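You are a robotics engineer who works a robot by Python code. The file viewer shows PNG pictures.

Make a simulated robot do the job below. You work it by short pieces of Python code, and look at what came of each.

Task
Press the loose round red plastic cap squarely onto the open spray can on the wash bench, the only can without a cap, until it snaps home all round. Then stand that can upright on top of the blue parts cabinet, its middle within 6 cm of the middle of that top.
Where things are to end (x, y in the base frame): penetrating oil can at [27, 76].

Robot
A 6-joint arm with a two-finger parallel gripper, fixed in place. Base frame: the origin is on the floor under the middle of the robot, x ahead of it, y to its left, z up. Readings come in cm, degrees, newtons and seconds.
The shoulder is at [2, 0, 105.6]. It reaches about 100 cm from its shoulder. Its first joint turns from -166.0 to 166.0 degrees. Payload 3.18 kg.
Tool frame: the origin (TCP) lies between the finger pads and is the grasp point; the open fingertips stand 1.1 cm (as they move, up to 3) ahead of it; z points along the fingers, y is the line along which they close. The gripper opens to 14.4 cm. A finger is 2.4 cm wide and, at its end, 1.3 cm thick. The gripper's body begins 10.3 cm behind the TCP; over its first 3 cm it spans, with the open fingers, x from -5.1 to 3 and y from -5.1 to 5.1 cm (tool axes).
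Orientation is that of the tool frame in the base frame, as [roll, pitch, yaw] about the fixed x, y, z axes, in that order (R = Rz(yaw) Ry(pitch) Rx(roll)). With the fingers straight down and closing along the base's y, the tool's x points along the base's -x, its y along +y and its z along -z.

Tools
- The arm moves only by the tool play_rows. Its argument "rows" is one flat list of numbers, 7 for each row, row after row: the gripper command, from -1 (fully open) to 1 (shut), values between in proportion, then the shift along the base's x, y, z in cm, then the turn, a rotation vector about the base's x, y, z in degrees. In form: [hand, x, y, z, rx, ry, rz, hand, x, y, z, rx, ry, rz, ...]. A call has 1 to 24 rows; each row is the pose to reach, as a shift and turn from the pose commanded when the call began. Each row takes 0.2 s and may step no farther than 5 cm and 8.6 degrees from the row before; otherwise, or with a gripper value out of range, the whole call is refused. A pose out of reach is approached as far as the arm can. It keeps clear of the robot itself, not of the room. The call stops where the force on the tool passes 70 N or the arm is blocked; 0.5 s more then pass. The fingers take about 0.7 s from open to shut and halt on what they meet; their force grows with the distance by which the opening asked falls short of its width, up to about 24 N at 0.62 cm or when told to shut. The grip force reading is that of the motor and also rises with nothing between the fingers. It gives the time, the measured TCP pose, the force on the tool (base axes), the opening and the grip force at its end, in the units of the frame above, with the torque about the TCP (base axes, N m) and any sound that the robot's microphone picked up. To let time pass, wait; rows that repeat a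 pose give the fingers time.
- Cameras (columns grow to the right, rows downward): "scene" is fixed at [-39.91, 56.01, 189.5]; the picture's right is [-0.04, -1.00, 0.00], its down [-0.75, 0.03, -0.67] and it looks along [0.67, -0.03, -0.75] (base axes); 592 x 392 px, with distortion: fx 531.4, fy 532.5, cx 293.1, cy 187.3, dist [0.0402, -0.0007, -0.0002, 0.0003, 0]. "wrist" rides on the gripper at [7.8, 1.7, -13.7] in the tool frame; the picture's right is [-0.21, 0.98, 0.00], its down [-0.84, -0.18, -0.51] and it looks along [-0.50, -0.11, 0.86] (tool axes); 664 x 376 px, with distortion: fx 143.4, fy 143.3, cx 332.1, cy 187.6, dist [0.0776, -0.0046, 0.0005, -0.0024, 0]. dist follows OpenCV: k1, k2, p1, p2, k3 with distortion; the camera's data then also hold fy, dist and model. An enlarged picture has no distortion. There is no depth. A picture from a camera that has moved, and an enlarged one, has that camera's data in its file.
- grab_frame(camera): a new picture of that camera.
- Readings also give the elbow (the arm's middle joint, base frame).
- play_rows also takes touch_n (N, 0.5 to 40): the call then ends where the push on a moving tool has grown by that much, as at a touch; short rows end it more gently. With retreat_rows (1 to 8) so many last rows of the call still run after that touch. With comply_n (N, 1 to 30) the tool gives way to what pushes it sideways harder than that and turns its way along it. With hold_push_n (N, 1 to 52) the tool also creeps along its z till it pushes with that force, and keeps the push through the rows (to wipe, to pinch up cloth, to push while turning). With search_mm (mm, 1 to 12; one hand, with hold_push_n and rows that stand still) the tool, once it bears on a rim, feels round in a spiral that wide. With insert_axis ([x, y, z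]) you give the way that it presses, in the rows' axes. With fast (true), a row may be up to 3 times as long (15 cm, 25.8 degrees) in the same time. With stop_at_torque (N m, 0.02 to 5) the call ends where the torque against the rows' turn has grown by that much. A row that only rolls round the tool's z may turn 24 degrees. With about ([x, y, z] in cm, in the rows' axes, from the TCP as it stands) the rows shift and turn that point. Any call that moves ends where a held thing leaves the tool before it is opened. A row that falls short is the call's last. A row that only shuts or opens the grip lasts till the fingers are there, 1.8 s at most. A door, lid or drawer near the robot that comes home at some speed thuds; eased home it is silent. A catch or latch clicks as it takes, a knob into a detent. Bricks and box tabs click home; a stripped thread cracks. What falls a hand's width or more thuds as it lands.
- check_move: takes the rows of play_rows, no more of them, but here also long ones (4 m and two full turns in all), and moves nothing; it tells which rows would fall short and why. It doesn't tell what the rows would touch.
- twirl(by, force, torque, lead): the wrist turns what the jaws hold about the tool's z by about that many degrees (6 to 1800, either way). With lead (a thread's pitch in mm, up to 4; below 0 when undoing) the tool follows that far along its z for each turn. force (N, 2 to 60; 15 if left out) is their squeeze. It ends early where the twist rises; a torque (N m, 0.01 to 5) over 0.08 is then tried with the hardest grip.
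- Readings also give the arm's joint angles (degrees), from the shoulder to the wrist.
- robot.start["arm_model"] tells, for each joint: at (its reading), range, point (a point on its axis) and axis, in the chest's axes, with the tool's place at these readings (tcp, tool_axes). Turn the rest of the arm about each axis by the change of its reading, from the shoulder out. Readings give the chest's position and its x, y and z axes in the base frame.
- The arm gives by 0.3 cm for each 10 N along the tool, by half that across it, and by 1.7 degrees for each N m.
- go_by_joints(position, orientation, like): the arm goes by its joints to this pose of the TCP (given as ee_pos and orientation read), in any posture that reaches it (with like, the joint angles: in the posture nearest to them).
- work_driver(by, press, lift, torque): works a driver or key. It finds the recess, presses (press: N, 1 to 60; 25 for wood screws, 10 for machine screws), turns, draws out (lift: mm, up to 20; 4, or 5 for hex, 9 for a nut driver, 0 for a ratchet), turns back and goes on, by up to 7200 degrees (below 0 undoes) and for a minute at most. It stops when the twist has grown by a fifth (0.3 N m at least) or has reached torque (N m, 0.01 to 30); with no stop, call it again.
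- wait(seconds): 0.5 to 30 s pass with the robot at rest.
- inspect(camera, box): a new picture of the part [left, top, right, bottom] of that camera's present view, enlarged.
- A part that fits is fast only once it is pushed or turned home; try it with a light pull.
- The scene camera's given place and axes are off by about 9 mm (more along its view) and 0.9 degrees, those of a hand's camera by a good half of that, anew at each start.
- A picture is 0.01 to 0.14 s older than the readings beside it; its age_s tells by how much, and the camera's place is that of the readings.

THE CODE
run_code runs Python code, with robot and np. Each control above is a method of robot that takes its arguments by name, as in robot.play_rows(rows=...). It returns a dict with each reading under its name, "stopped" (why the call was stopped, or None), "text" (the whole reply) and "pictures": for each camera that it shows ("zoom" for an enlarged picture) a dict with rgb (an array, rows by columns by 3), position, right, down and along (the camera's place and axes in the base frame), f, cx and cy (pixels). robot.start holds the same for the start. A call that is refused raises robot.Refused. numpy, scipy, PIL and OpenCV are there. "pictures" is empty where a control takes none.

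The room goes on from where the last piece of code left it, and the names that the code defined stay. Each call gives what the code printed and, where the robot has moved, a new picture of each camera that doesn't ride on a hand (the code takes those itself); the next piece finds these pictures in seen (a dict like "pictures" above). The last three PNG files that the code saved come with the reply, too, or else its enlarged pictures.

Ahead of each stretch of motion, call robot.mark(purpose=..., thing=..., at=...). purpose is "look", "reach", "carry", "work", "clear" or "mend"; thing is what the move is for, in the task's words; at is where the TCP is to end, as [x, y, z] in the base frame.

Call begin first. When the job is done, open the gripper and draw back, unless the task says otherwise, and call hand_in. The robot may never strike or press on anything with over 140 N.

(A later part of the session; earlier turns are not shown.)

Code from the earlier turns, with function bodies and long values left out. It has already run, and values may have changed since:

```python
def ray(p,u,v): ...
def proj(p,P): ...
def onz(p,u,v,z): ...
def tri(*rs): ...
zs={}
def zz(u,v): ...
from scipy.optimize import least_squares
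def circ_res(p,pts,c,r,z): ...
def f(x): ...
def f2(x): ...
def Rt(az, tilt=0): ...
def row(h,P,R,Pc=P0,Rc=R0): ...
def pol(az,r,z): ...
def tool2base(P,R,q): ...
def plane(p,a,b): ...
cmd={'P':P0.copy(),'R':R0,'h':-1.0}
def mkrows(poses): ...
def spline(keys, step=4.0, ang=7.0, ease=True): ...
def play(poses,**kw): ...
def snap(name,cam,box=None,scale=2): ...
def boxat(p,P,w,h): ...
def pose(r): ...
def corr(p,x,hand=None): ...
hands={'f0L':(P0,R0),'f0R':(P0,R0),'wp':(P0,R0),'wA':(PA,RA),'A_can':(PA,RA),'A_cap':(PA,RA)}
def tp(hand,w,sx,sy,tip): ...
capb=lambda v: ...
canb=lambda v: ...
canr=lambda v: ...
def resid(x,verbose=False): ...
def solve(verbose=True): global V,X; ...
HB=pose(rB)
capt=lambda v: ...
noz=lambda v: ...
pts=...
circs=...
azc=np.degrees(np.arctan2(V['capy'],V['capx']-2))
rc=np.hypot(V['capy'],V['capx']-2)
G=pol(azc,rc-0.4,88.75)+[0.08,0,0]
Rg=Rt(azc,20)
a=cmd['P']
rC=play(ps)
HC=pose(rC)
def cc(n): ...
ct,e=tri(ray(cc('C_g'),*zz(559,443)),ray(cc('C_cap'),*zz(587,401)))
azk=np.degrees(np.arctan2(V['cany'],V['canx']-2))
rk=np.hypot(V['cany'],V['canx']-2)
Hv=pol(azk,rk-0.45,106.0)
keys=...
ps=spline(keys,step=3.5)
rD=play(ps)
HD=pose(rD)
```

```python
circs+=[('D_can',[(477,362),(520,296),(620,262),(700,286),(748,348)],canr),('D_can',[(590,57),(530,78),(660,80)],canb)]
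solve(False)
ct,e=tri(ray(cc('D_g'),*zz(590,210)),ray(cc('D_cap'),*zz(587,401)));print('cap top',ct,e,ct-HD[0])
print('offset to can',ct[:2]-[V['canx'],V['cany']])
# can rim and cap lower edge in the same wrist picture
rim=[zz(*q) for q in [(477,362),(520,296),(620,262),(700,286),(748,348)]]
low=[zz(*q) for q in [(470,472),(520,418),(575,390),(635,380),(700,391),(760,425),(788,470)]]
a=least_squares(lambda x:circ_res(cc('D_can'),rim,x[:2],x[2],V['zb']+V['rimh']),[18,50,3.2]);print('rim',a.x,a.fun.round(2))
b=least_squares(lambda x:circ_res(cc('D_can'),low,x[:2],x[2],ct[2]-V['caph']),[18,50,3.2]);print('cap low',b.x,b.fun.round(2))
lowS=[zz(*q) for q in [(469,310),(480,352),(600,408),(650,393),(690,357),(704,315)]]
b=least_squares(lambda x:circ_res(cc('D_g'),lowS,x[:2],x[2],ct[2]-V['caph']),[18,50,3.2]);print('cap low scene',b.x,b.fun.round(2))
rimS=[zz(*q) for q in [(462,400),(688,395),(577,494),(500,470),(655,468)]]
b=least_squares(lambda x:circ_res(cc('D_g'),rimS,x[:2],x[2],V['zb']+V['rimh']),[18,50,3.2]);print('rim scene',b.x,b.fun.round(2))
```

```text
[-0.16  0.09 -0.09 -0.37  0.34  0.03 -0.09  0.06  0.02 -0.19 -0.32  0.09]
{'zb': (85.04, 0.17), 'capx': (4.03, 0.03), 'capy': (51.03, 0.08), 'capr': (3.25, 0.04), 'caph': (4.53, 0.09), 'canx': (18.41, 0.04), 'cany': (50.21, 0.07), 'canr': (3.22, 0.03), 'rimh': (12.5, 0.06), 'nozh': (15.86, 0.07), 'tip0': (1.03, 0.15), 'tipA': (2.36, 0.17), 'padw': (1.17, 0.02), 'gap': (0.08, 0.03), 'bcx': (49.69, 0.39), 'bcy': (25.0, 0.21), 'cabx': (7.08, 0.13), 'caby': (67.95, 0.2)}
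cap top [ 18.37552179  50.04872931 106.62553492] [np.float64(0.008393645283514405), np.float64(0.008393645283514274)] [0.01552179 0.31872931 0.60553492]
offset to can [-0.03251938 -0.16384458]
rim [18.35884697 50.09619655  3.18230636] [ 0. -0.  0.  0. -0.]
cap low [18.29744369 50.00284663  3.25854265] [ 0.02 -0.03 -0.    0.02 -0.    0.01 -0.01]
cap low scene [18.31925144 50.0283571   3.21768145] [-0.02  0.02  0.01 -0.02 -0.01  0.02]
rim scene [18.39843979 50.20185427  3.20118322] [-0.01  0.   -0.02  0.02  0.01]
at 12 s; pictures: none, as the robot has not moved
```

```python
Rk=cmd['R'];T=cmd['P']+[0.06,0.13,0]
ps=[(1,np.r_[T[:2],z],Rk) for z in (105.0,103.8,102.9,102.4,102.1,101.8,101.6,101.4,101.2,101.0,100.8,100.6)]
robot.mark(purpose='carry',thing='red plastic cap',at=[float(T[0]),float(T[1]),101.4])
rE=play(ps,touch_n=3);HE=pose(rE);print(rE['stopped'])
snap('E_can','wrist',[245,100,425,220]);hands['E_can']=HE
snap('E_g','scene',[265,235,355,320])
```

```text
t: 14.3
ee_pos: [18.22, 49.94, 101.88]
orientation: [179.8, 19.9, -107.9]
ft_force: [0.9, 0.2, 1.8]
ft_torque: [0.02, 0.03, 0.0]
grip_width: 6.61
grasp_force: 23.6
joint angles: [-71.8, 14.5, 0.0, 110.1, 0.6, 35.5, -0.8]
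elbow: [6.04, 13.06, 142.9]
joints allow a turn about the tool's z of: [170.0, -170.0]
chest position: [0.05, 0.02, 105.58]
chest axes: [[1.0, 0.0, 0.0], [0.0, 1.0, 0.0], [0.0, 0.0, 1.0]]
stopped in row 8: the force on the tool changed by as much as was asked; the commanded pose now lies on the row's line, as far along as the tool got
stopped in row 8: the force on the tool changed by as much as was asked; the commanded pose now lies on the row's line, as far along as the tool got
at 14 s; pictures: scene, E_can.png, E_g.png
```

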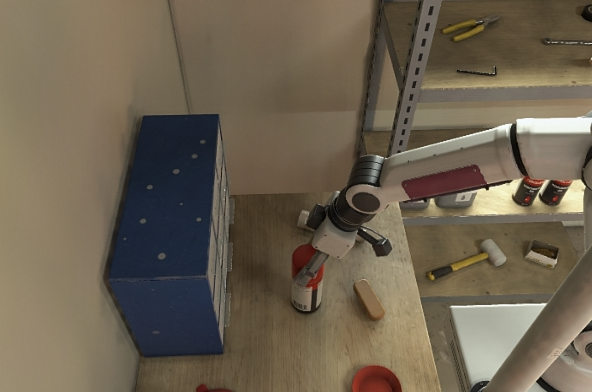

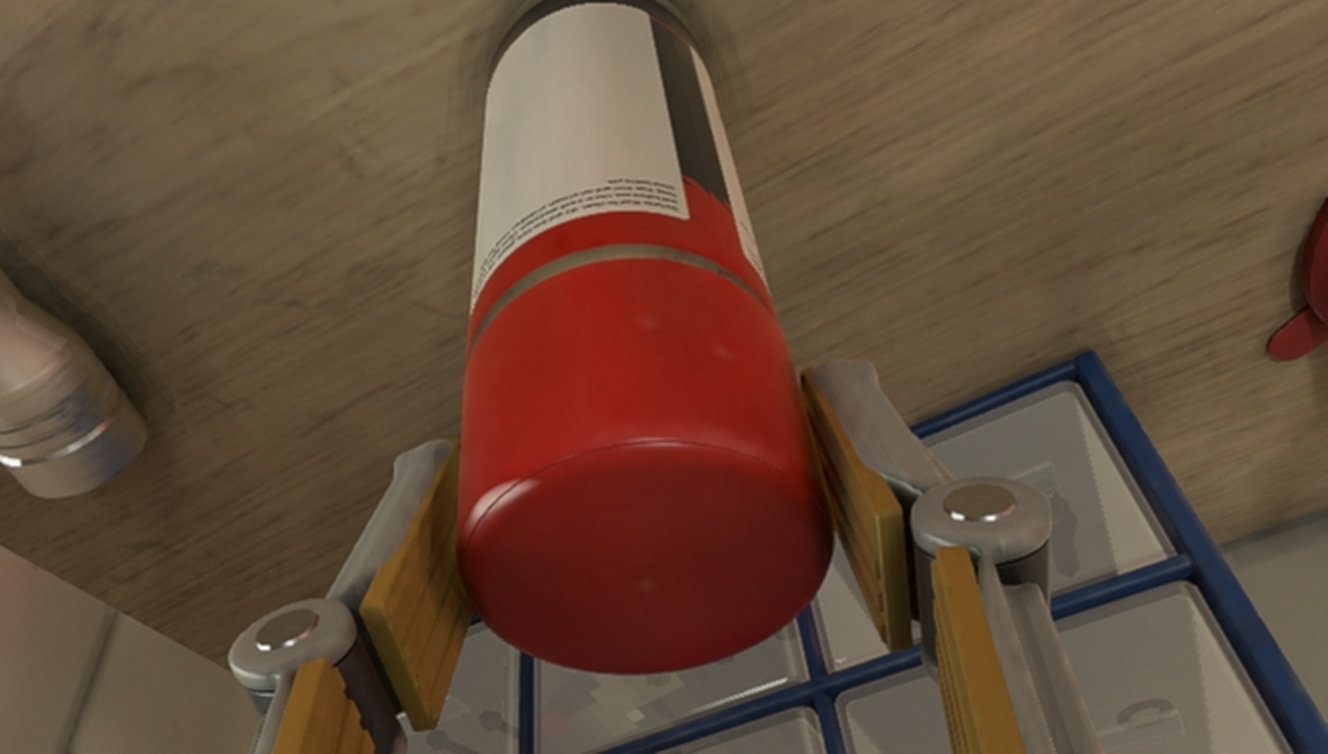

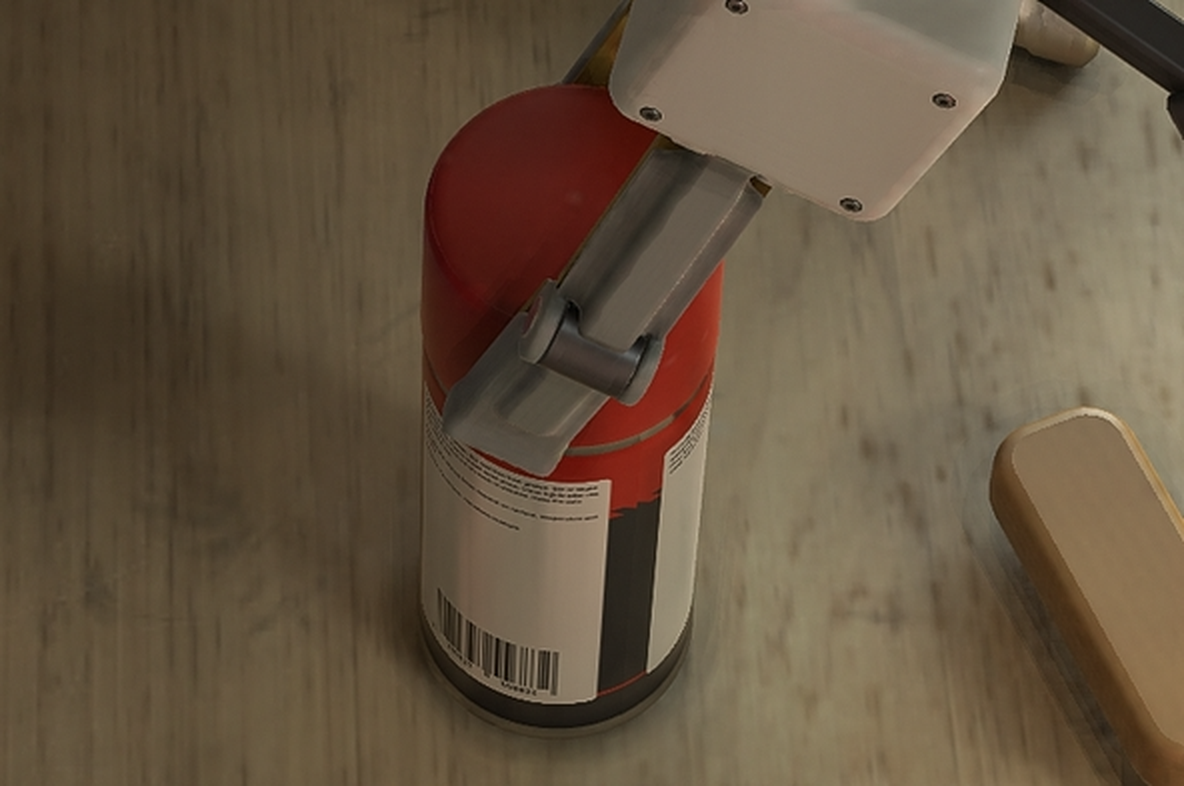

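```python
cmd['P']=np.r_[T[:2],101.85];cmd['R']=Rk
er=np.array([np.cos(np.radians(azk)),np.sin(np.radians(azk)),0])
B=cmd['P'].copy()
def pr(d): return B+[0,0,-d]+er*0.13*d
ps=[(1,pr(d),Rk) for d in (0.2,0.4,0.6,0.8,0.95,1.1,1.2,1.2,1.2)]
robot.mark(purpose='work',thing='red plastic cap',at=[float(B[0]),float(B[1]),101.4])
rF=play(ps);HF=pose(rF)
snap('F_can','wrist',[245,100,425,220]);hands['F_can']=HF
snap('F_g','scene',[265,235,355,320])
```

```text
t: 16.2
ee_pos: [18.37, 49.95, 101.52]
orientation: [179.9, 20.3, -108.0]
ft_force: [-0.5, -3.2, 17.5]
mean force: [-0.82, -3.63, 18.46]
ft_torque: [-0.09, -0.03, -0.07]
grip_width: 6.61
grasp_force: 23.7
joint angles: [-71.8, 14.8, 0.0, 110.6, 0.4, 34.4, -0.5]
elbow: [6.3, 12.77, 142.52]
joints allow a turn about the tool's z of: [170.0, -170.0]
chest position: [0.04, -0.01, 105.58]
chest axes: [[1.0, 0.0, 0.0001], [0.0, 1.0, 0.0003], [-0.0001, -0.0003, 1.0]]
heard: snap
at 16 s; pictures: scene, F_can.png, F_g.png
```

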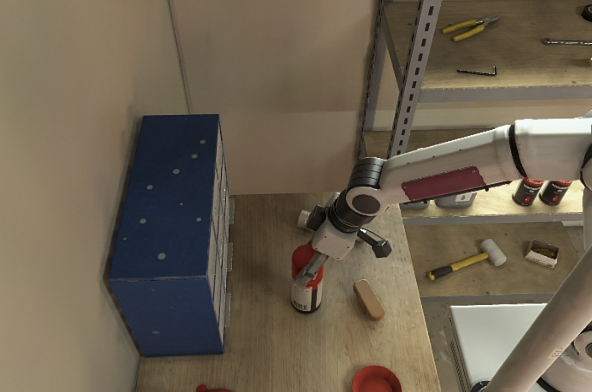

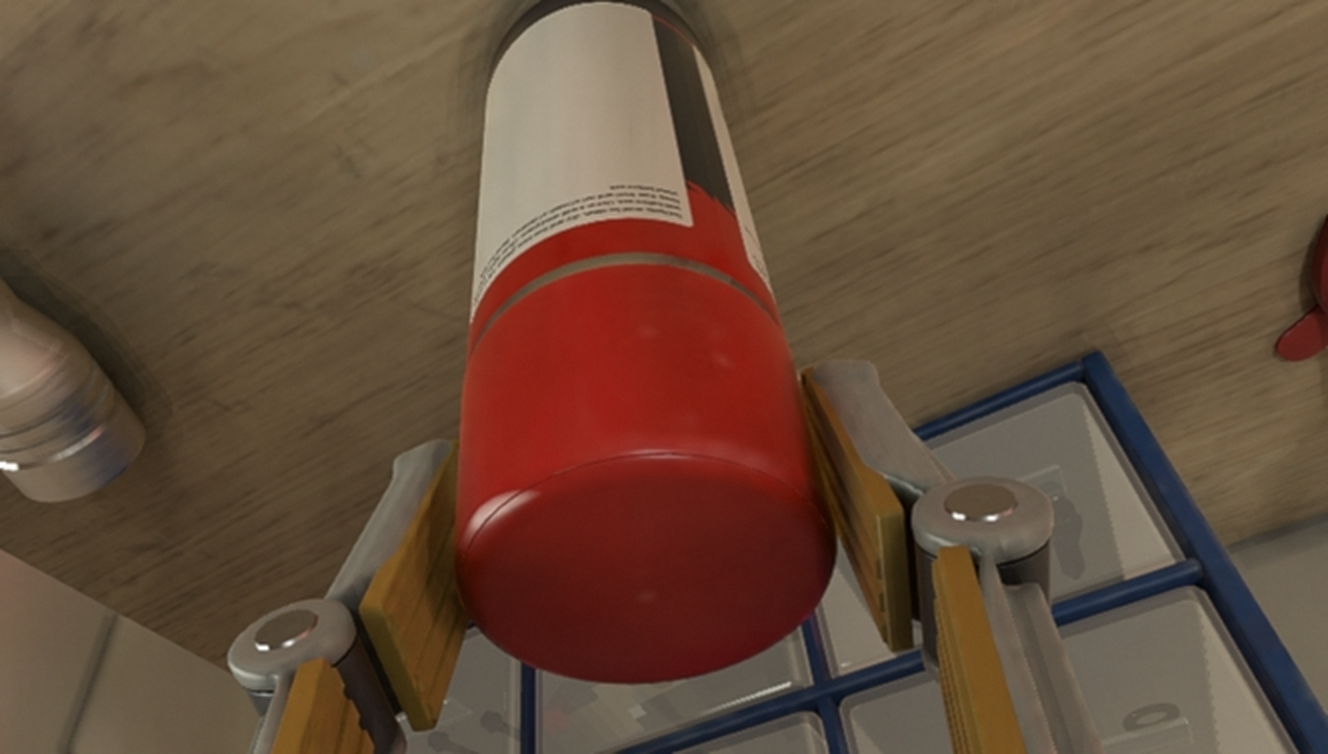

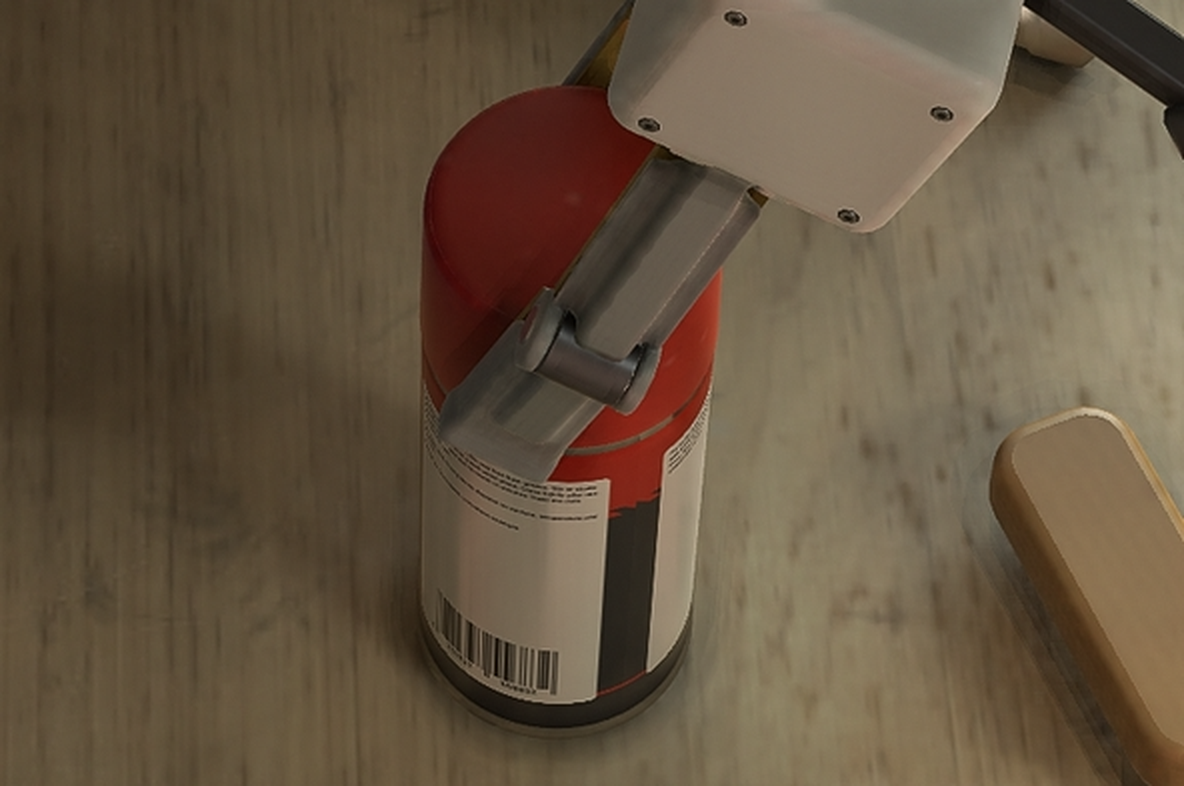

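```python
snap('F_seam','wrist',[295,125,385,175]);hands['F_seam']=HF
snap('F_seamS','scene',[285,262,333,294])
snap('shelf','scene',[510,150,590,210])
ct,e=tri(ray(cc('F_g'),*zz(573,200)),ray(corr(zs['F_can'],X,HF),*zz(646,596)));print('cap top now',ct,e)
ct0,e=tri(ray(cc('E_g'),*zz(574,198)),ray(corr(zs['E_can'],X,HE),*zz(645,585)));print('cap top before',ct0,e)
```

```text
cap top now [ 18.37155079  50.26729674 102.47656621] [np.float64(0.01998927549906662), np.float64(0.019989275499055964)]
cap top before [ 18.49603815  50.23970781 102.41610828] [np.float64(0.008394630772979753), np.float64(0.008394630772980966)]
at 16 s; pictures: F_seam.png, F_seamS.png, shelf.png
```

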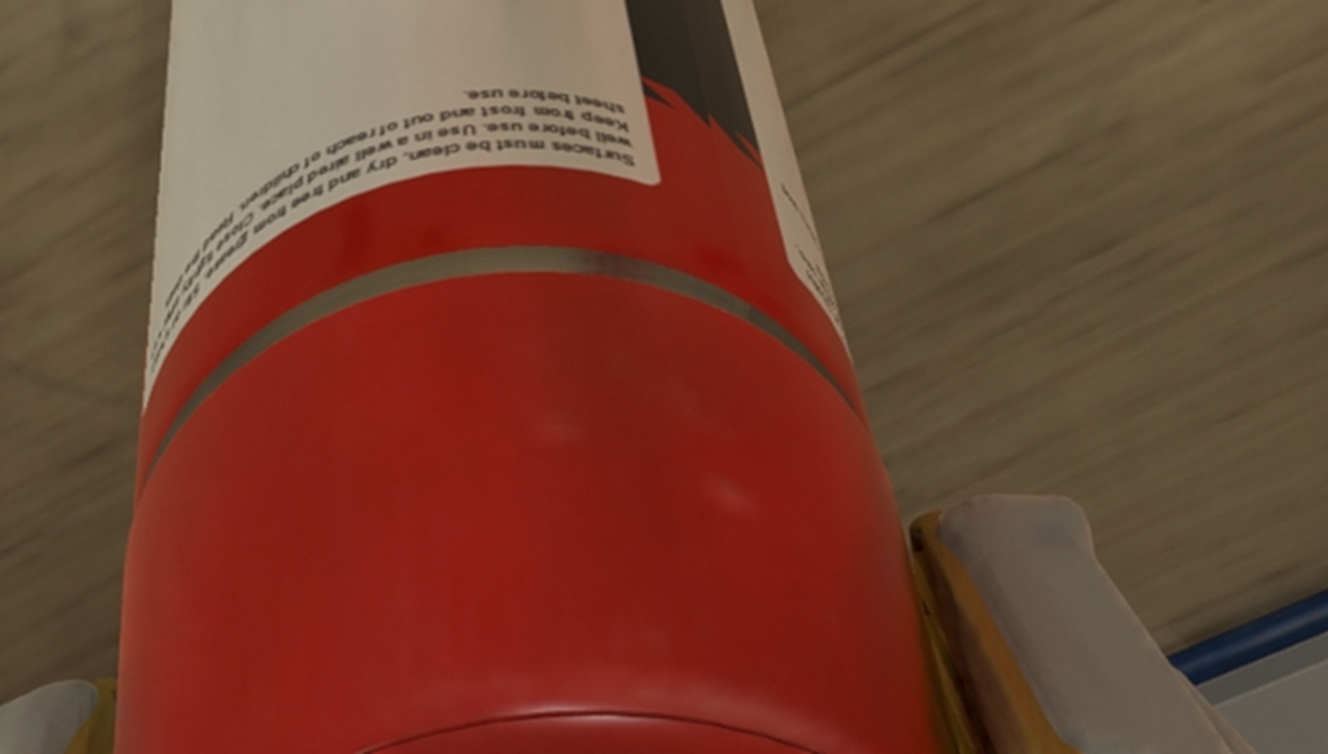

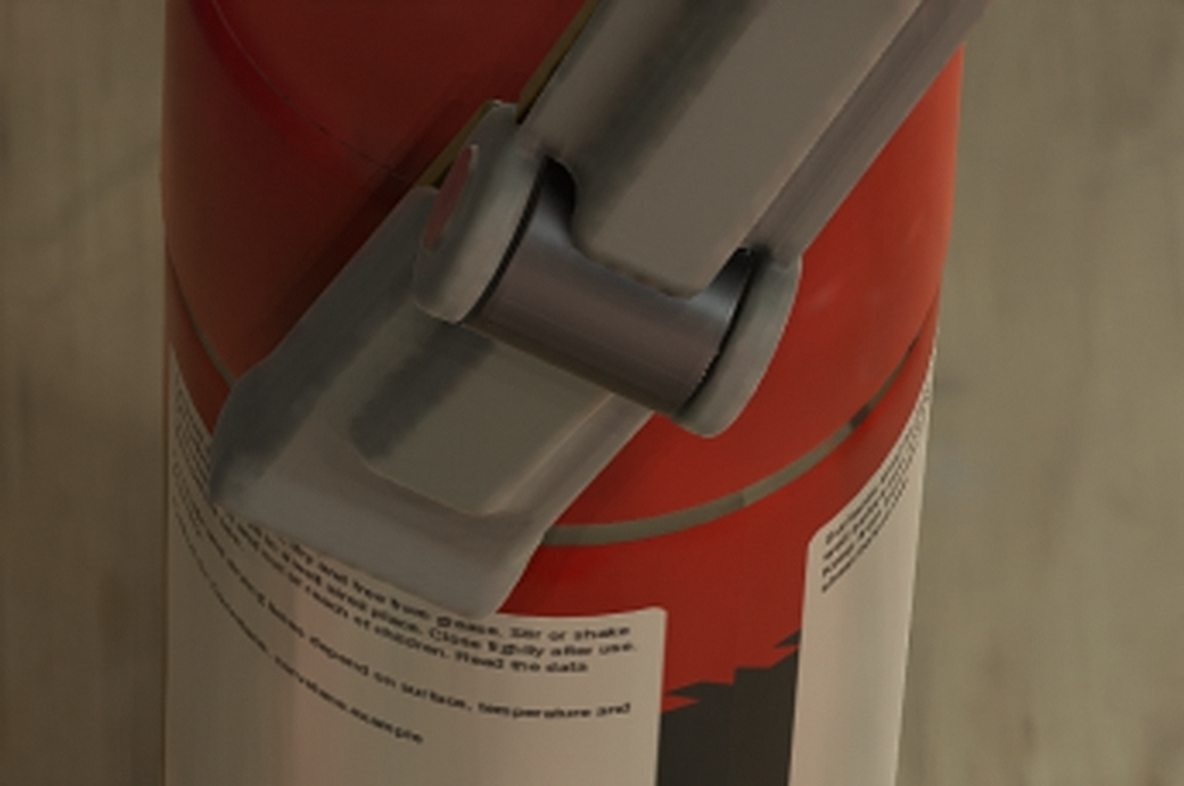

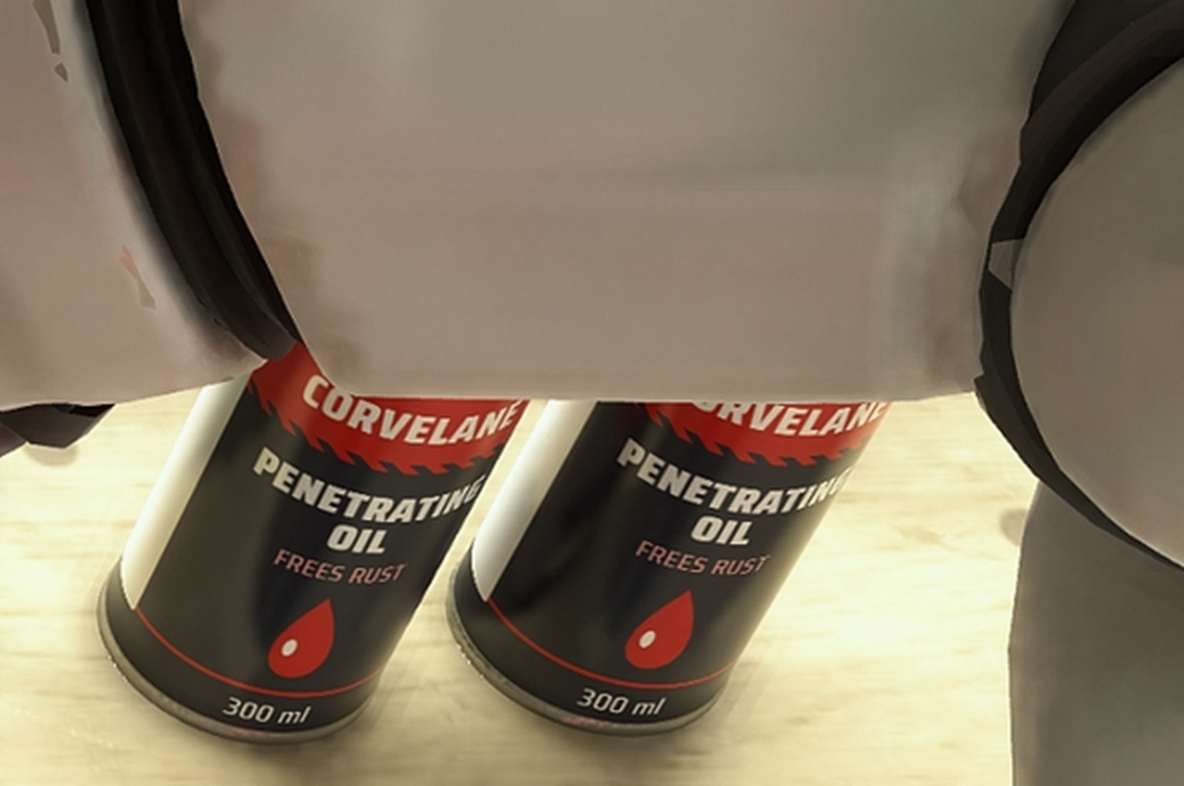

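```python
ps=[(1,pr(d),Rk) for d in (0.8,0.35)]+[(1,B+[0,0,z],Rk) for z in (0.0,0.25,0.25,0.25,0.25)]
robot.mark(purpose='work',thing='red plastic cap',at=[float(B[0]),float(B[1]),102.1])
rG=play(ps);HG=pose(rG)
snap('G_can','wrist',[245,100,425,220]);hands['G_can']=HG
snap('G_g','scene',[265,235,355,320])
```

```text
t: 17.7
ee_pos: [18.2, 49.85, 102.0]
orientation: [179.8, 19.9, -107.9]
ft_force: [-1.2, -0.8, -3.5]
mean force: [-0.07, -0.06, -2.8]
ft_torque: [-0.01, -0.01, -0.03]
grip_width: 6.61
grasp_force: 23.9
joint angles: [-71.8, 14.4, 0.0, 109.9, 0.6, 35.7, -0.7]
elbow: [6.22, 12.8, 142.81]
joints allow a turn about the tool's z of: [170.0, -170.0]
chest position: [0.05, 0.02, 105.58]
chest axes: [[1.0, 0.0, 0.0], [0.0, 1.0, 0.0], [0.0, 0.0, 1.0]]
at 18 s; pictures: scene, G_can.png, G_g.png
```

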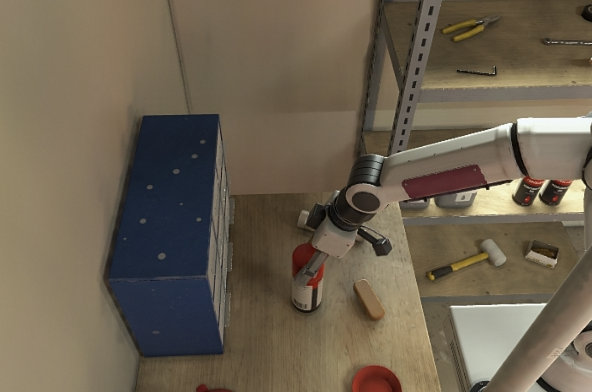

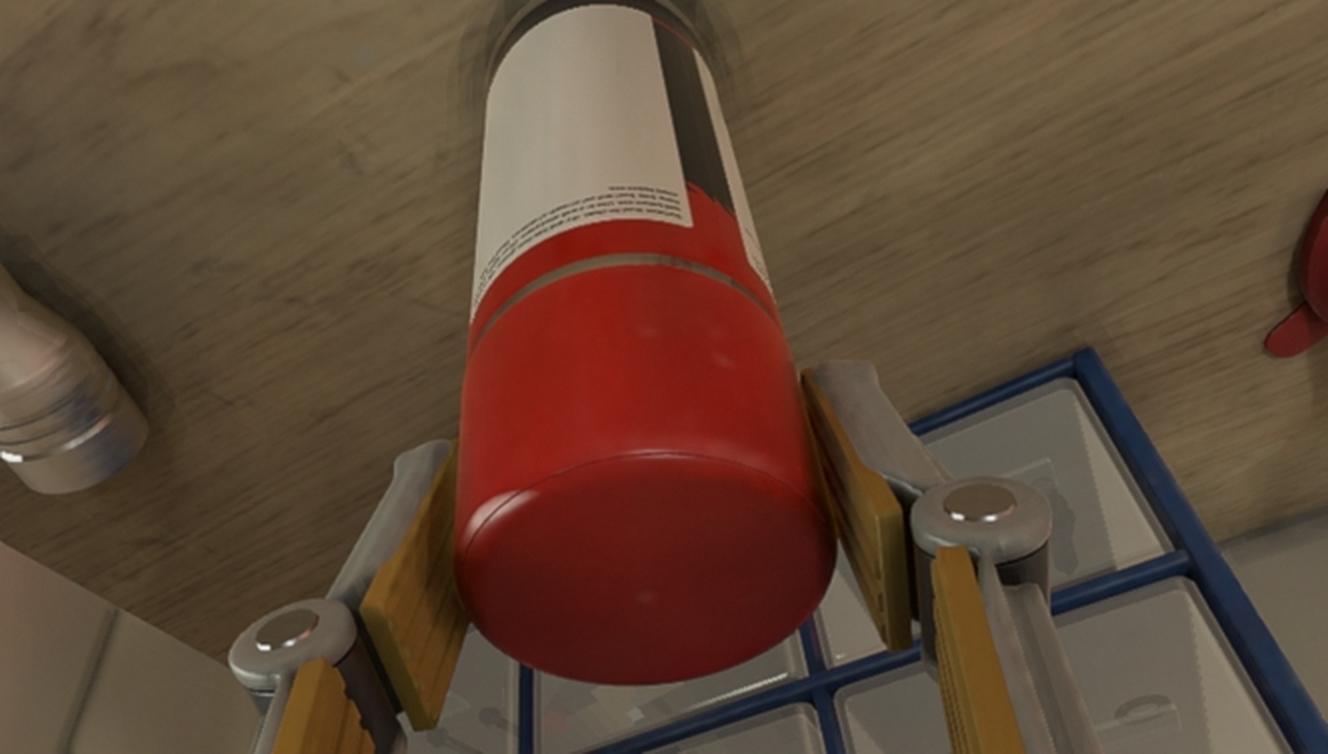

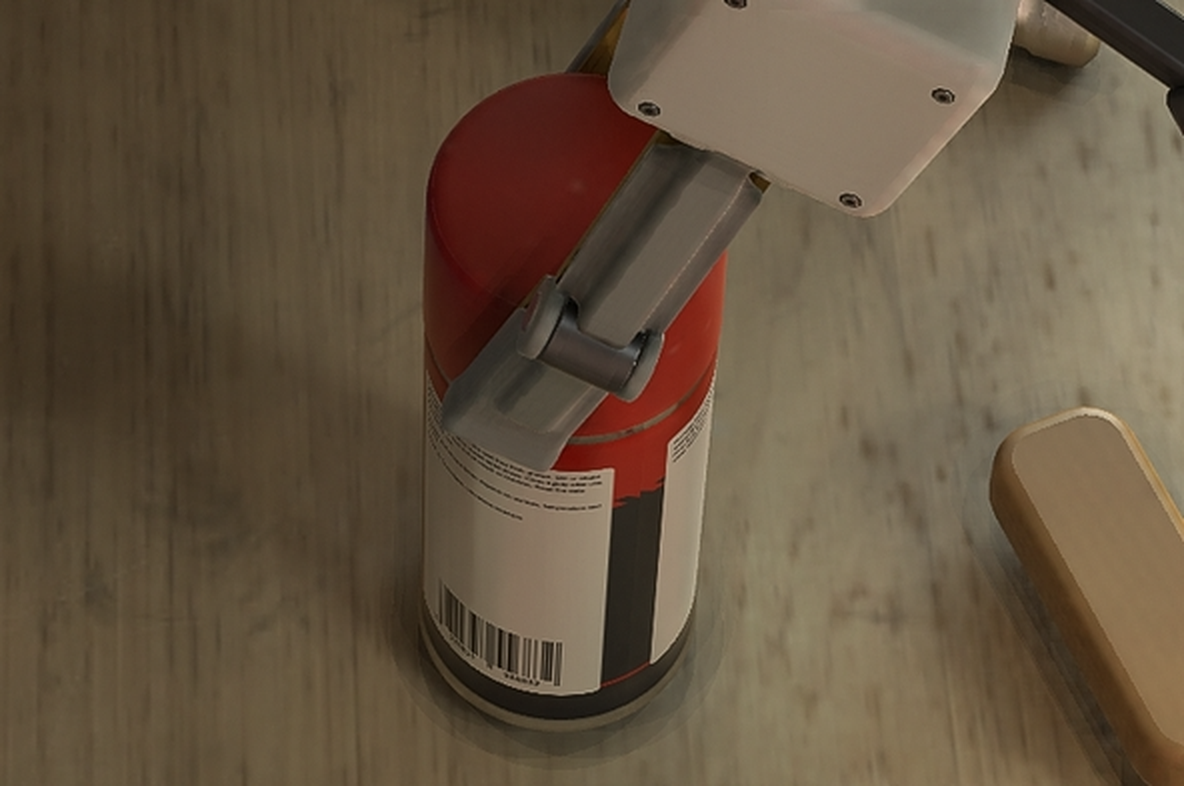

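```python
c=cc('cab')
b1=onz(c,*zz(698,738),V['zb']);o,d=ray(c,*zz(651,517));Tt=o+d*(b1[0]-o[0])/d[0];print(b1,Tt)
print('tri top corner',tri(ray(c,*zz(651,517)),ray(cc('wA'),*zz(1072,640))))
cs=np.array([onz(c,*zz(*q),Tt[2]) for q in [(651,517),(365,523),(465,45),(685,41)]]);print(cs.round(1),cs.mean(0).round(1))
azT=np.degrees(np.arctan2(B[1],B[0]-2));rT=np.hypot(B[1],B[0]-2);print(azT,rT,azk,rk)
down=[(1,B+[0,0,-0.1],Rk),(1,B+[0,0,-0.4],Rk),(1,B+[0,0,-0.4],Rk),(-.35,B+[0,0,-0.4],Rk)]
G2=pol(azk,rk-0.55,93.6)
keys=[(-.35,*(B+[0,0,-0.4]),azk,20),(-.35,*G2,azk,55)]
re=spline(keys,step=2,ang=6)
print(len(re),robot.check_move(rows=mkrows(down+re))['text'])
far=[(1,pol(azk,55,110),Rt(azk,55)),(1,pol(azk,61,125),Rt(azk,55)),(1,pol(azk,79.5,125.5),Rt(azk,55)),(1,pol(azk,79.5,121.5),Rt(azk,55))]
print(robot.check_move(rows=mkrows(down+re+far))['text'])
```

```text
[ 7.13796252 67.86187493 85.03764558] [  7.13796252  67.83707557 114.0600305 ]
tri top corner (array([  6.99264777,  67.77421217, 114.78302448]), [np.float64(0.2621905365328982), np.float64(0.2621905365329148)])
[[  7.1  67.8 114.1]
 [  7.3  83.8 114.1]
 [ 47.8  84.1 114.1]
 [ 47.8  68.  114.1]] [ 27.5  75.9 114.1]
71.86536290128147 52.55027679979667 71.88346409162976 52.85806174906597
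8 every row is in reach
every row is in reach
at 18 s; pictures: scene
```

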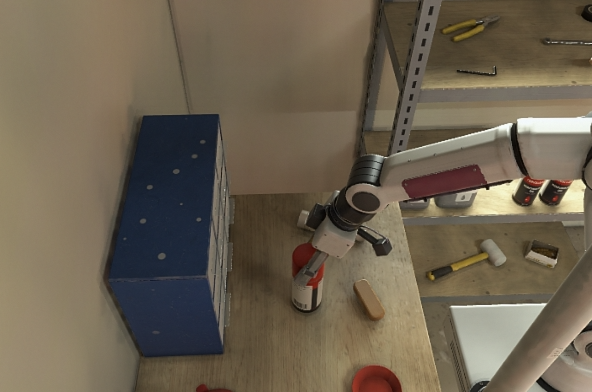

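```python
robot.mark(purpose='clear',thing='red plastic cap',at=[float(B[0]),float(B[1]),101.45])
r=play(down)
assert r['stopped'] is None and r['grip_width']>9
robot.mark(purpose='reach',thing='penetrating oil can',at=[float(x) for x in G2])
rH=play(re);HH=pose(rH)
snap('H_w','wrist');hands['H_w']=HH
snap('H_g','scene',[255,225,395,330])
```

```text
t: 19.0
ee_pos: [18.15, 49.9, 101.46]
orientation: [179.8, 19.9, -107.9]
ft_force: [-0.4, -0.3, -0.3]
mean force: [-0.05, 0.24, -0.71]
ft_torque: [-0.05, -0.01, -0.01]
grip_width: 9.67
grasp_force: 0.1
joint angles: [-71.8, 14.8, 0.0, 110.4, 0.6, 34.8, -0.7]
elbow: [6.2, 13.09, 142.94]
joints allow a turn about the tool's z of: [170.0, -170.0]
chest position: [0.05, 0.02, 105.58]
chest axes: [[1.0, 0.0, 0.0], [0.0, 1.0, 0.0], [0.0, 0.0, 1.0]]
t: 21.2
ee_pos: [18.16, 49.69, 93.52]
orientation: [-180.0, 54.8, -108.1]
ft_force: [0.1, 0.2, -0.9]
ft_torque: [0.03, 0.0, 0.01]
grip_width: 9.67
grasp_force: 0.2
joint angles: [-71.9, 22.4, 0.0, 143.4, 0.0, -40.6, 0.0]
elbow: [7.69, 17.65, 140.73]
joints allow a turn about the tool's z of: [170.0, -170.0]
chest position: [0.05, 0.02, 105.58]
chest axes: [[1.0, 0.0, 0.0], [0.0, 1.0, 0.0], [0.0, 0.0, 1.0]]
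at 21 s; pictures: scene, H_w.png, H_g.png
```

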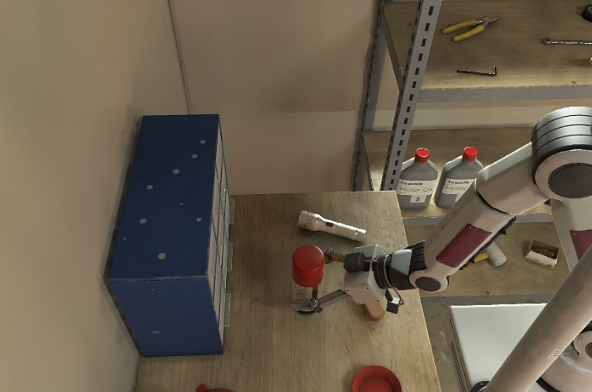

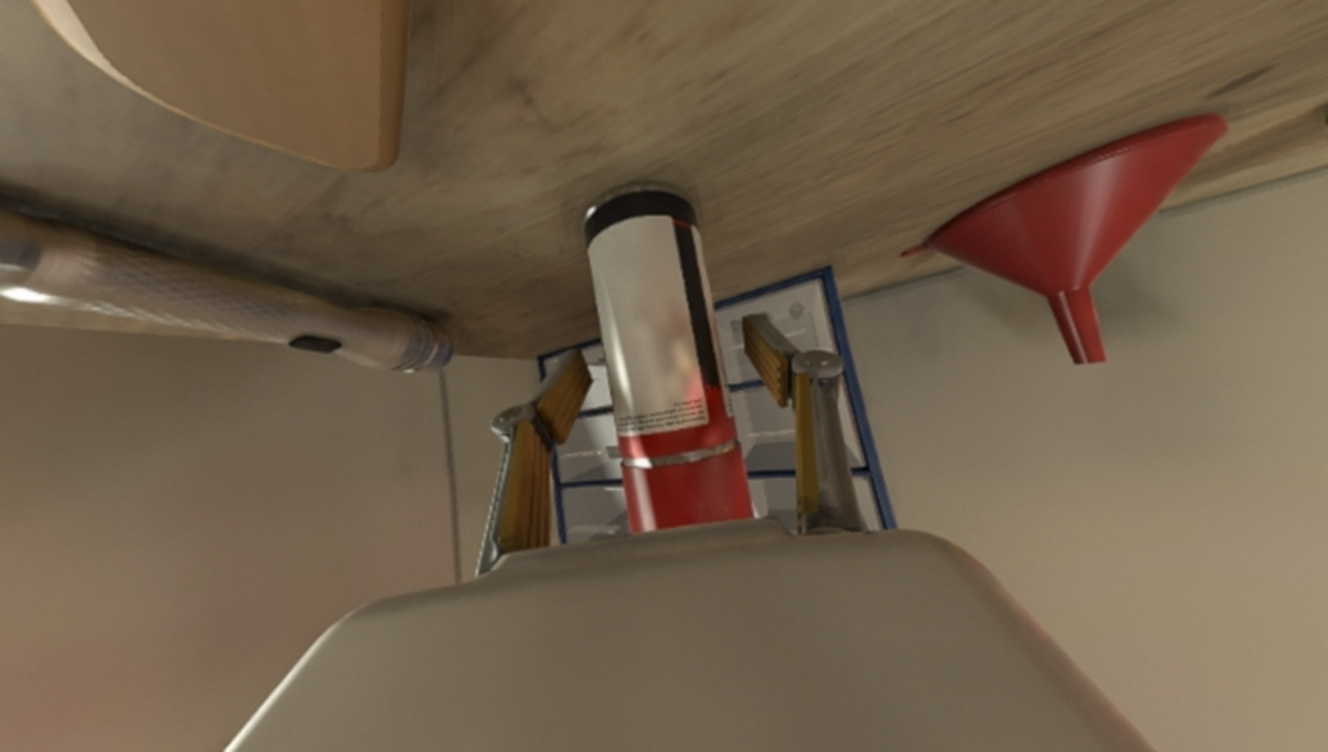

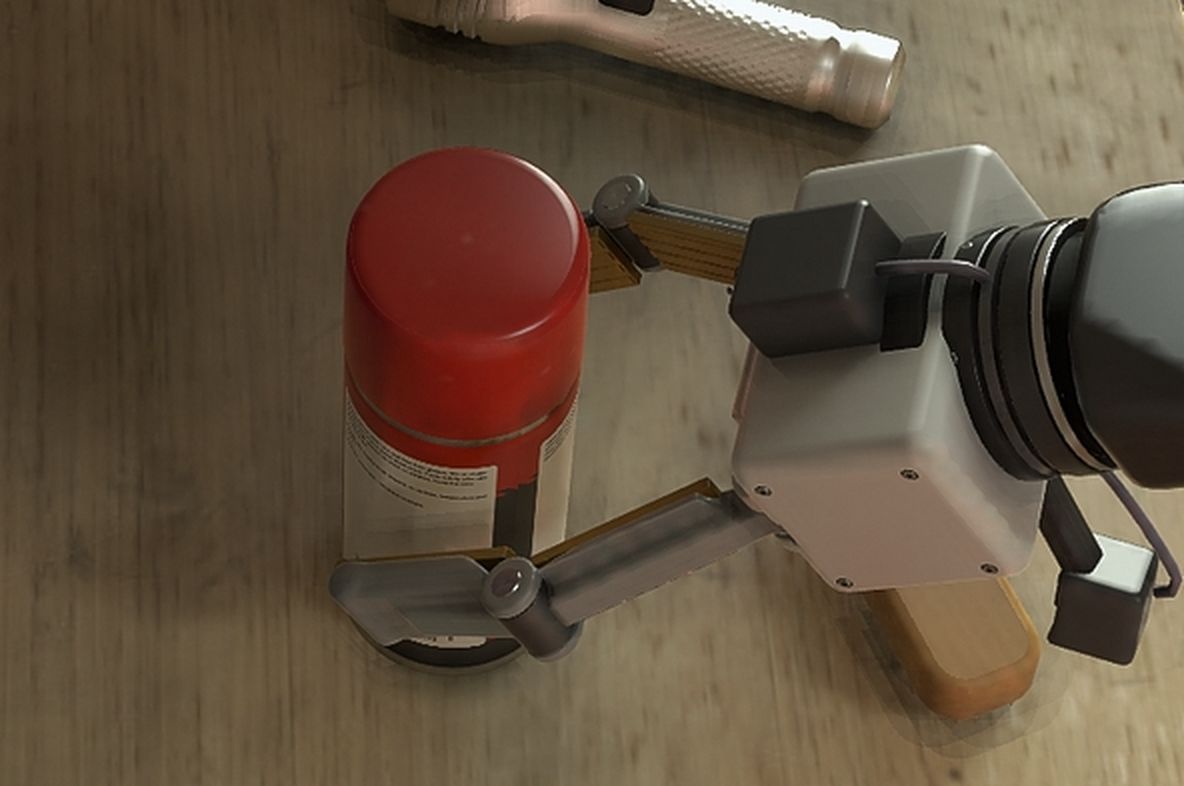

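```python
R2=cmd['R']
snap('H_seam','wrist',[295,200,395,260]);hands['H_seam']=HH
rI=play([(1,G2,R2)])
assert 6.0<rI['grip_width']<6.8
tgt=np.array([27.1,76.0]);azt=np.degrees(np.arctan2(tgt[1],tgt[0]-2));rt=np.hypot(tgt[1],tgt[0]-2)-0.55
hb=G2[2]-V['zb'];print(azt,rt,hb)
Hc=pol(azt,rt,114.4+hb+2.0)
keys=[(1,*G2,azk,55),(1,*pol(azk,rk,100),azk,55),(1,*pol(azk,56,114),azk,55),(1,*pol(azk,61,123.5),azk,55),(1,*pol(azk,68,126.5),azk,55),(1,*pol(azt,75,126.3),azt,55),(1,*Hc,azt,55)]
ps=spline(keys,step=3.3);print(len(ps),robot.check_move(rows=mkrows(ps))['text'])
print(np.array([[P[1]+0.5+3.3,P[2]-hb] for h,P,R in ps]).round(1).tolist())
robot.mark(purpose='carry',thing='penetrating oil can',at=[float(Hc[0]),float(Hc[1]),float(114.2+hb)])
rJ=play(ps);HJ=pose(rJ)
snap('J_w','wrist');hands['J_w']=HJ
snap('J_g','scene',[100,100,280,290])
```

```text
t: 22.6
ee_pos: [18.13, 49.69, 93.53]
orientation: [-179.9, 54.8, -108.0]
ft_force: [-0.1, 0.3, 0.3]
mean force: [-0.09, 0.02, 0.18]
ft_torque: [0.0, 0.01, -0.03]
grip_width: 6.47
grasp_force: 23.4
joint angles: [-71.9, 22.3, 0.0, 143.4, 0.1, -40.6, -0.1]
elbow: [7.39, 17.32, 140.41]
joints allow a turn about the tool's z of: [170.0, -170.0]
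chest position: [0.05, 0.02, 105.58]
chest axes: [[1.0, 0.0, 0.0], [0.0, 1.0, 0.0], [0.0, 0.0, 1.0]]
71.72351401152426 79.48755368575429 8.56235441965228
18 every row is in reach
[[53.6, 86.7], [53.9, 89.8], [54.2, 92.8], [54.7, 95.8], [55.3, 98.9], [56.0, 101.9], [56.8, 104.8], [57.8, 107.7], [59.0, 110.7], [60.5, 113.4], [62.3, 115.4], [64.8, 117.0], [67.8, 117.9], [70.6, 117.9], [73.5, 117.8], [76.4, 117.5], [78.3, 116.8], [79.3, 116.4]]
t: 26.8
ee_pos: [26.87, 75.32, 124.86]
orientation: [179.9, 55.1, -108.2]
ft_force: [-0.1, 0.2, -3.1]
ft_torque: [0.01, 0.02, 0.01]
grip_width: 6.47
grasp_force: 23.4
joint angles: [-71.7, 31.4, 0.0, 60.2, 0.4, 33.3, -0.4]
elbow: [9.37, 22.86, 137.18]
joints allow a turn about the tool's z of: [170.0, -170.0]
chest position: [0.05, 0.03, 105.58]
chest axes: [[1.0, 0.0, 0.0], [0.0, 1.0, -0.0001], [0.0, 0.0001, 1.0]]
at 27 s; pictures: scene, H_seam.png, J_w.png, J_g.png
```

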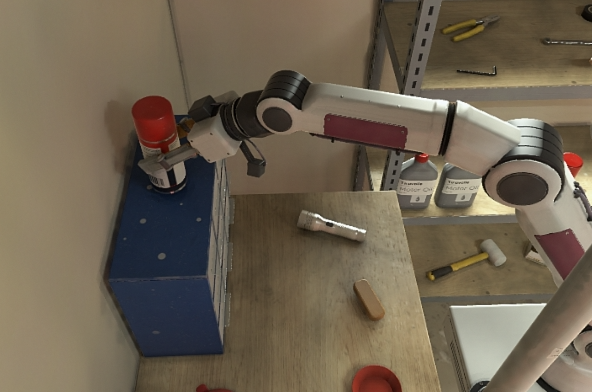

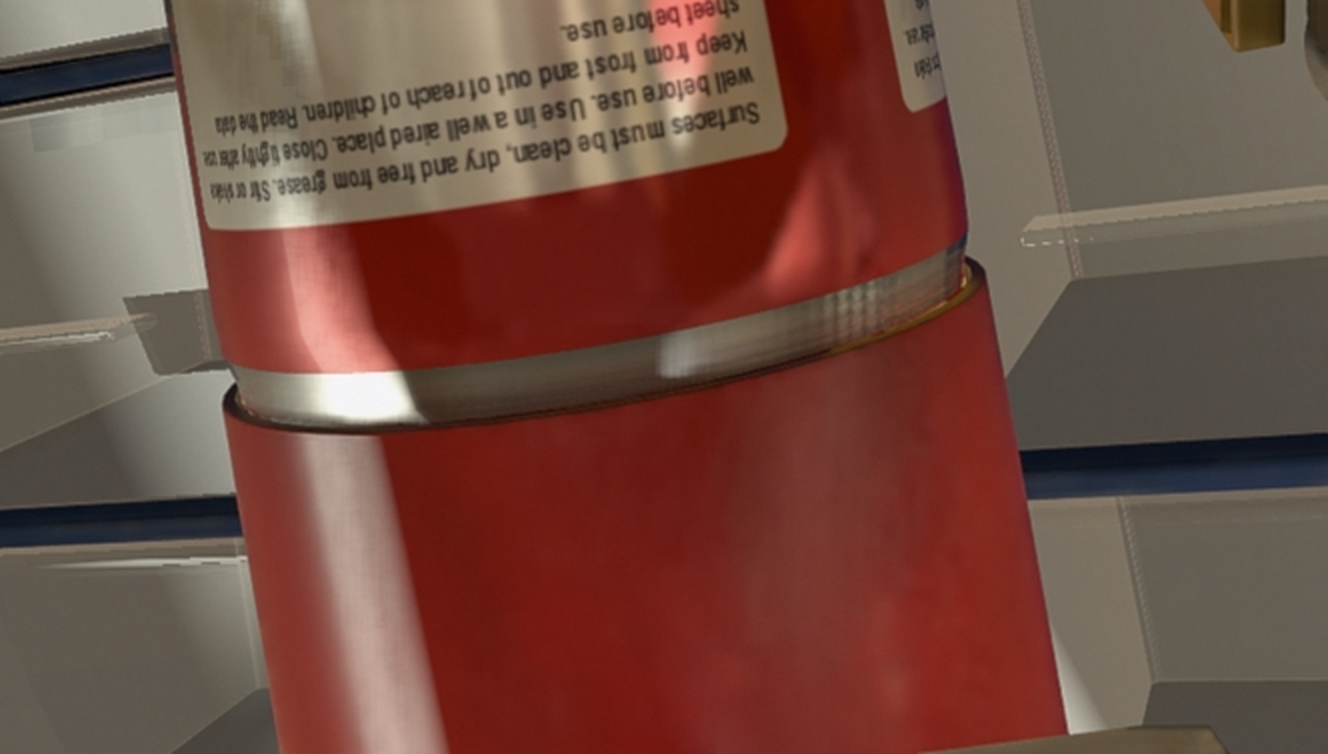

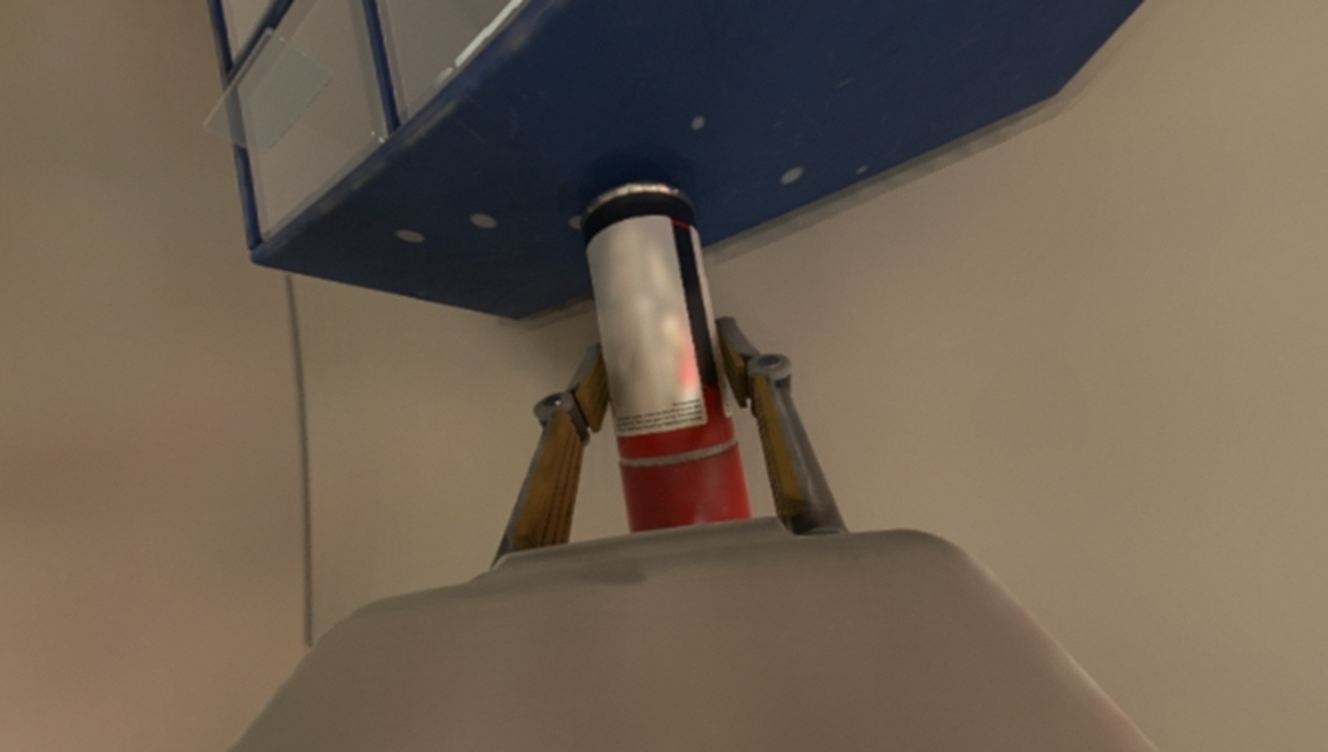

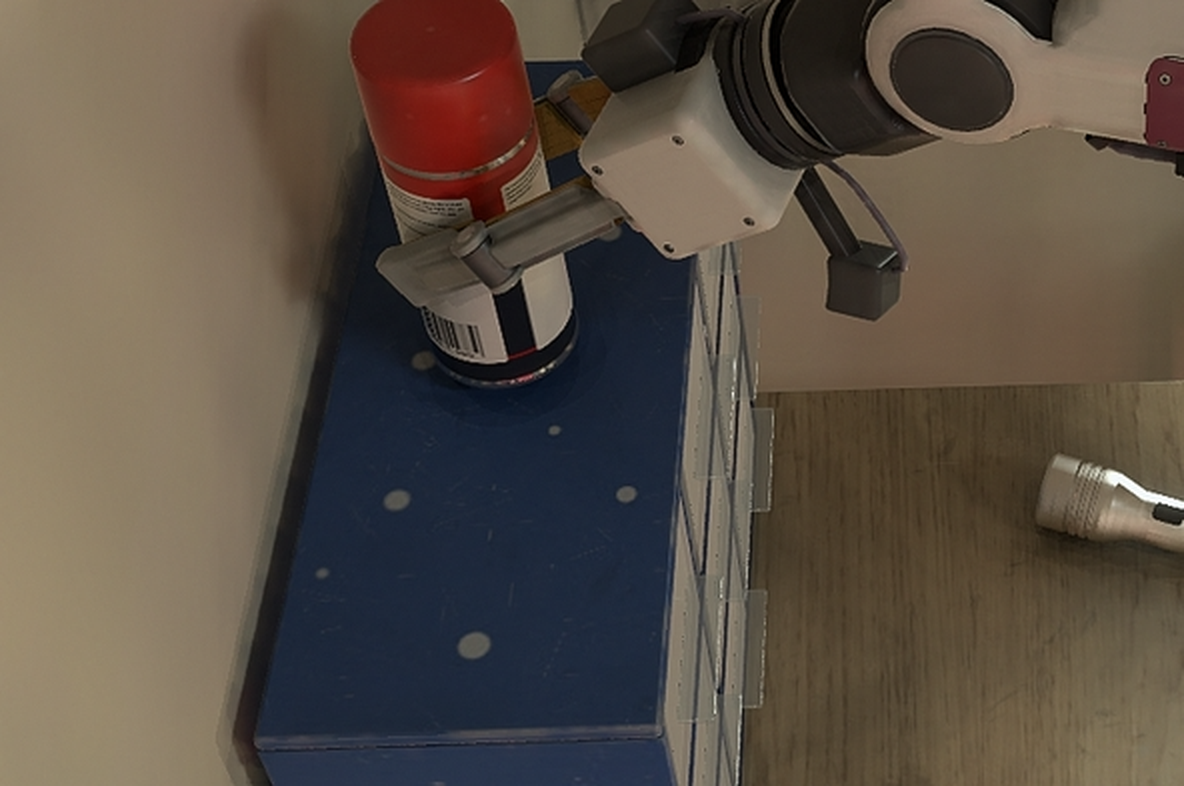

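```python
zt=[]
for a,b in [((554,430),(698,122)),((397,499),(792,175)),((322,573),(862,169))]:
    t=tri(ray(cc('J_g'),*zz(*a)),ray(cc('J_w'),*zz(*b)));print(t);zt.append(t[0][2])
ztop=np.mean(zt);zc=ztop+hb;print(ztop,zc)
assert 113<ztop<115.5
Rp=cmd['R'];Pp=cmd['P'].copy()
z0=Pp[2]
zl=[z0-(z0-zc-0.6)*.5,zc+0.6]+list(zc+np.array([.35,.15,0,-.15,-.3,-.45,-.6,-.8]))
robot.mark(purpose='carry',thing='penetrating oil can',at=[float(Pp[0]),float(Pp[1]),float(zc)])
rK=play([(1,np.r_[Pp[:2],z],Rp) for z in zl],touch_n=3);HK=pose(rK)
snap('K_g','scene',[110,90,230,210])
```

```text
(array([ 22.30407407,  73.44659207, 114.78668505]), [np.float64(0.00826884300087249), np.float64(0.008268843000879284)])
(array([ 18.65159823,  79.73834901, 114.85763521]), [np.float64(0.00014083997153292385), np.float64(0.0001408399715324415)])
(array([ 14.91161611,  82.3058132 , 114.83218466]), [np.float64(0.030559563419385278), np.float64(0.030559563419413426)])
114.82550164189739 123.38785606154967
t: 28.6
ee_pos: [26.87, 75.41, 123.56]
orientation: [179.9, 55.0, -108.2]
ft_force: [-0.9, -0.6, -2.3]
ft_torque: [-0.1, 0.01, -0.02]
grip_width: 6.47
grasp_force: 23.3
joint angles: [-71.7, 31.5, 0.0, 62.2, 0.3, 31.4, -0.3]
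elbow: [9.37, 22.86, 137.18]
joints allow a turn about the tool's z of: [170.0, -170.0]
chest position: [0.05, 0.02, 105.58]
chest axes: [[1.0, 0.0, 0.0], [0.0, 1.0, 0.0], [0.0, 0.0, 1.0]]
stopped in row 7: the force on the tool changed by as much as was asked; the commanded pose now lies on the row's line, as far along as the tool got
at 29 s; pictures: scene, K_g.png
```

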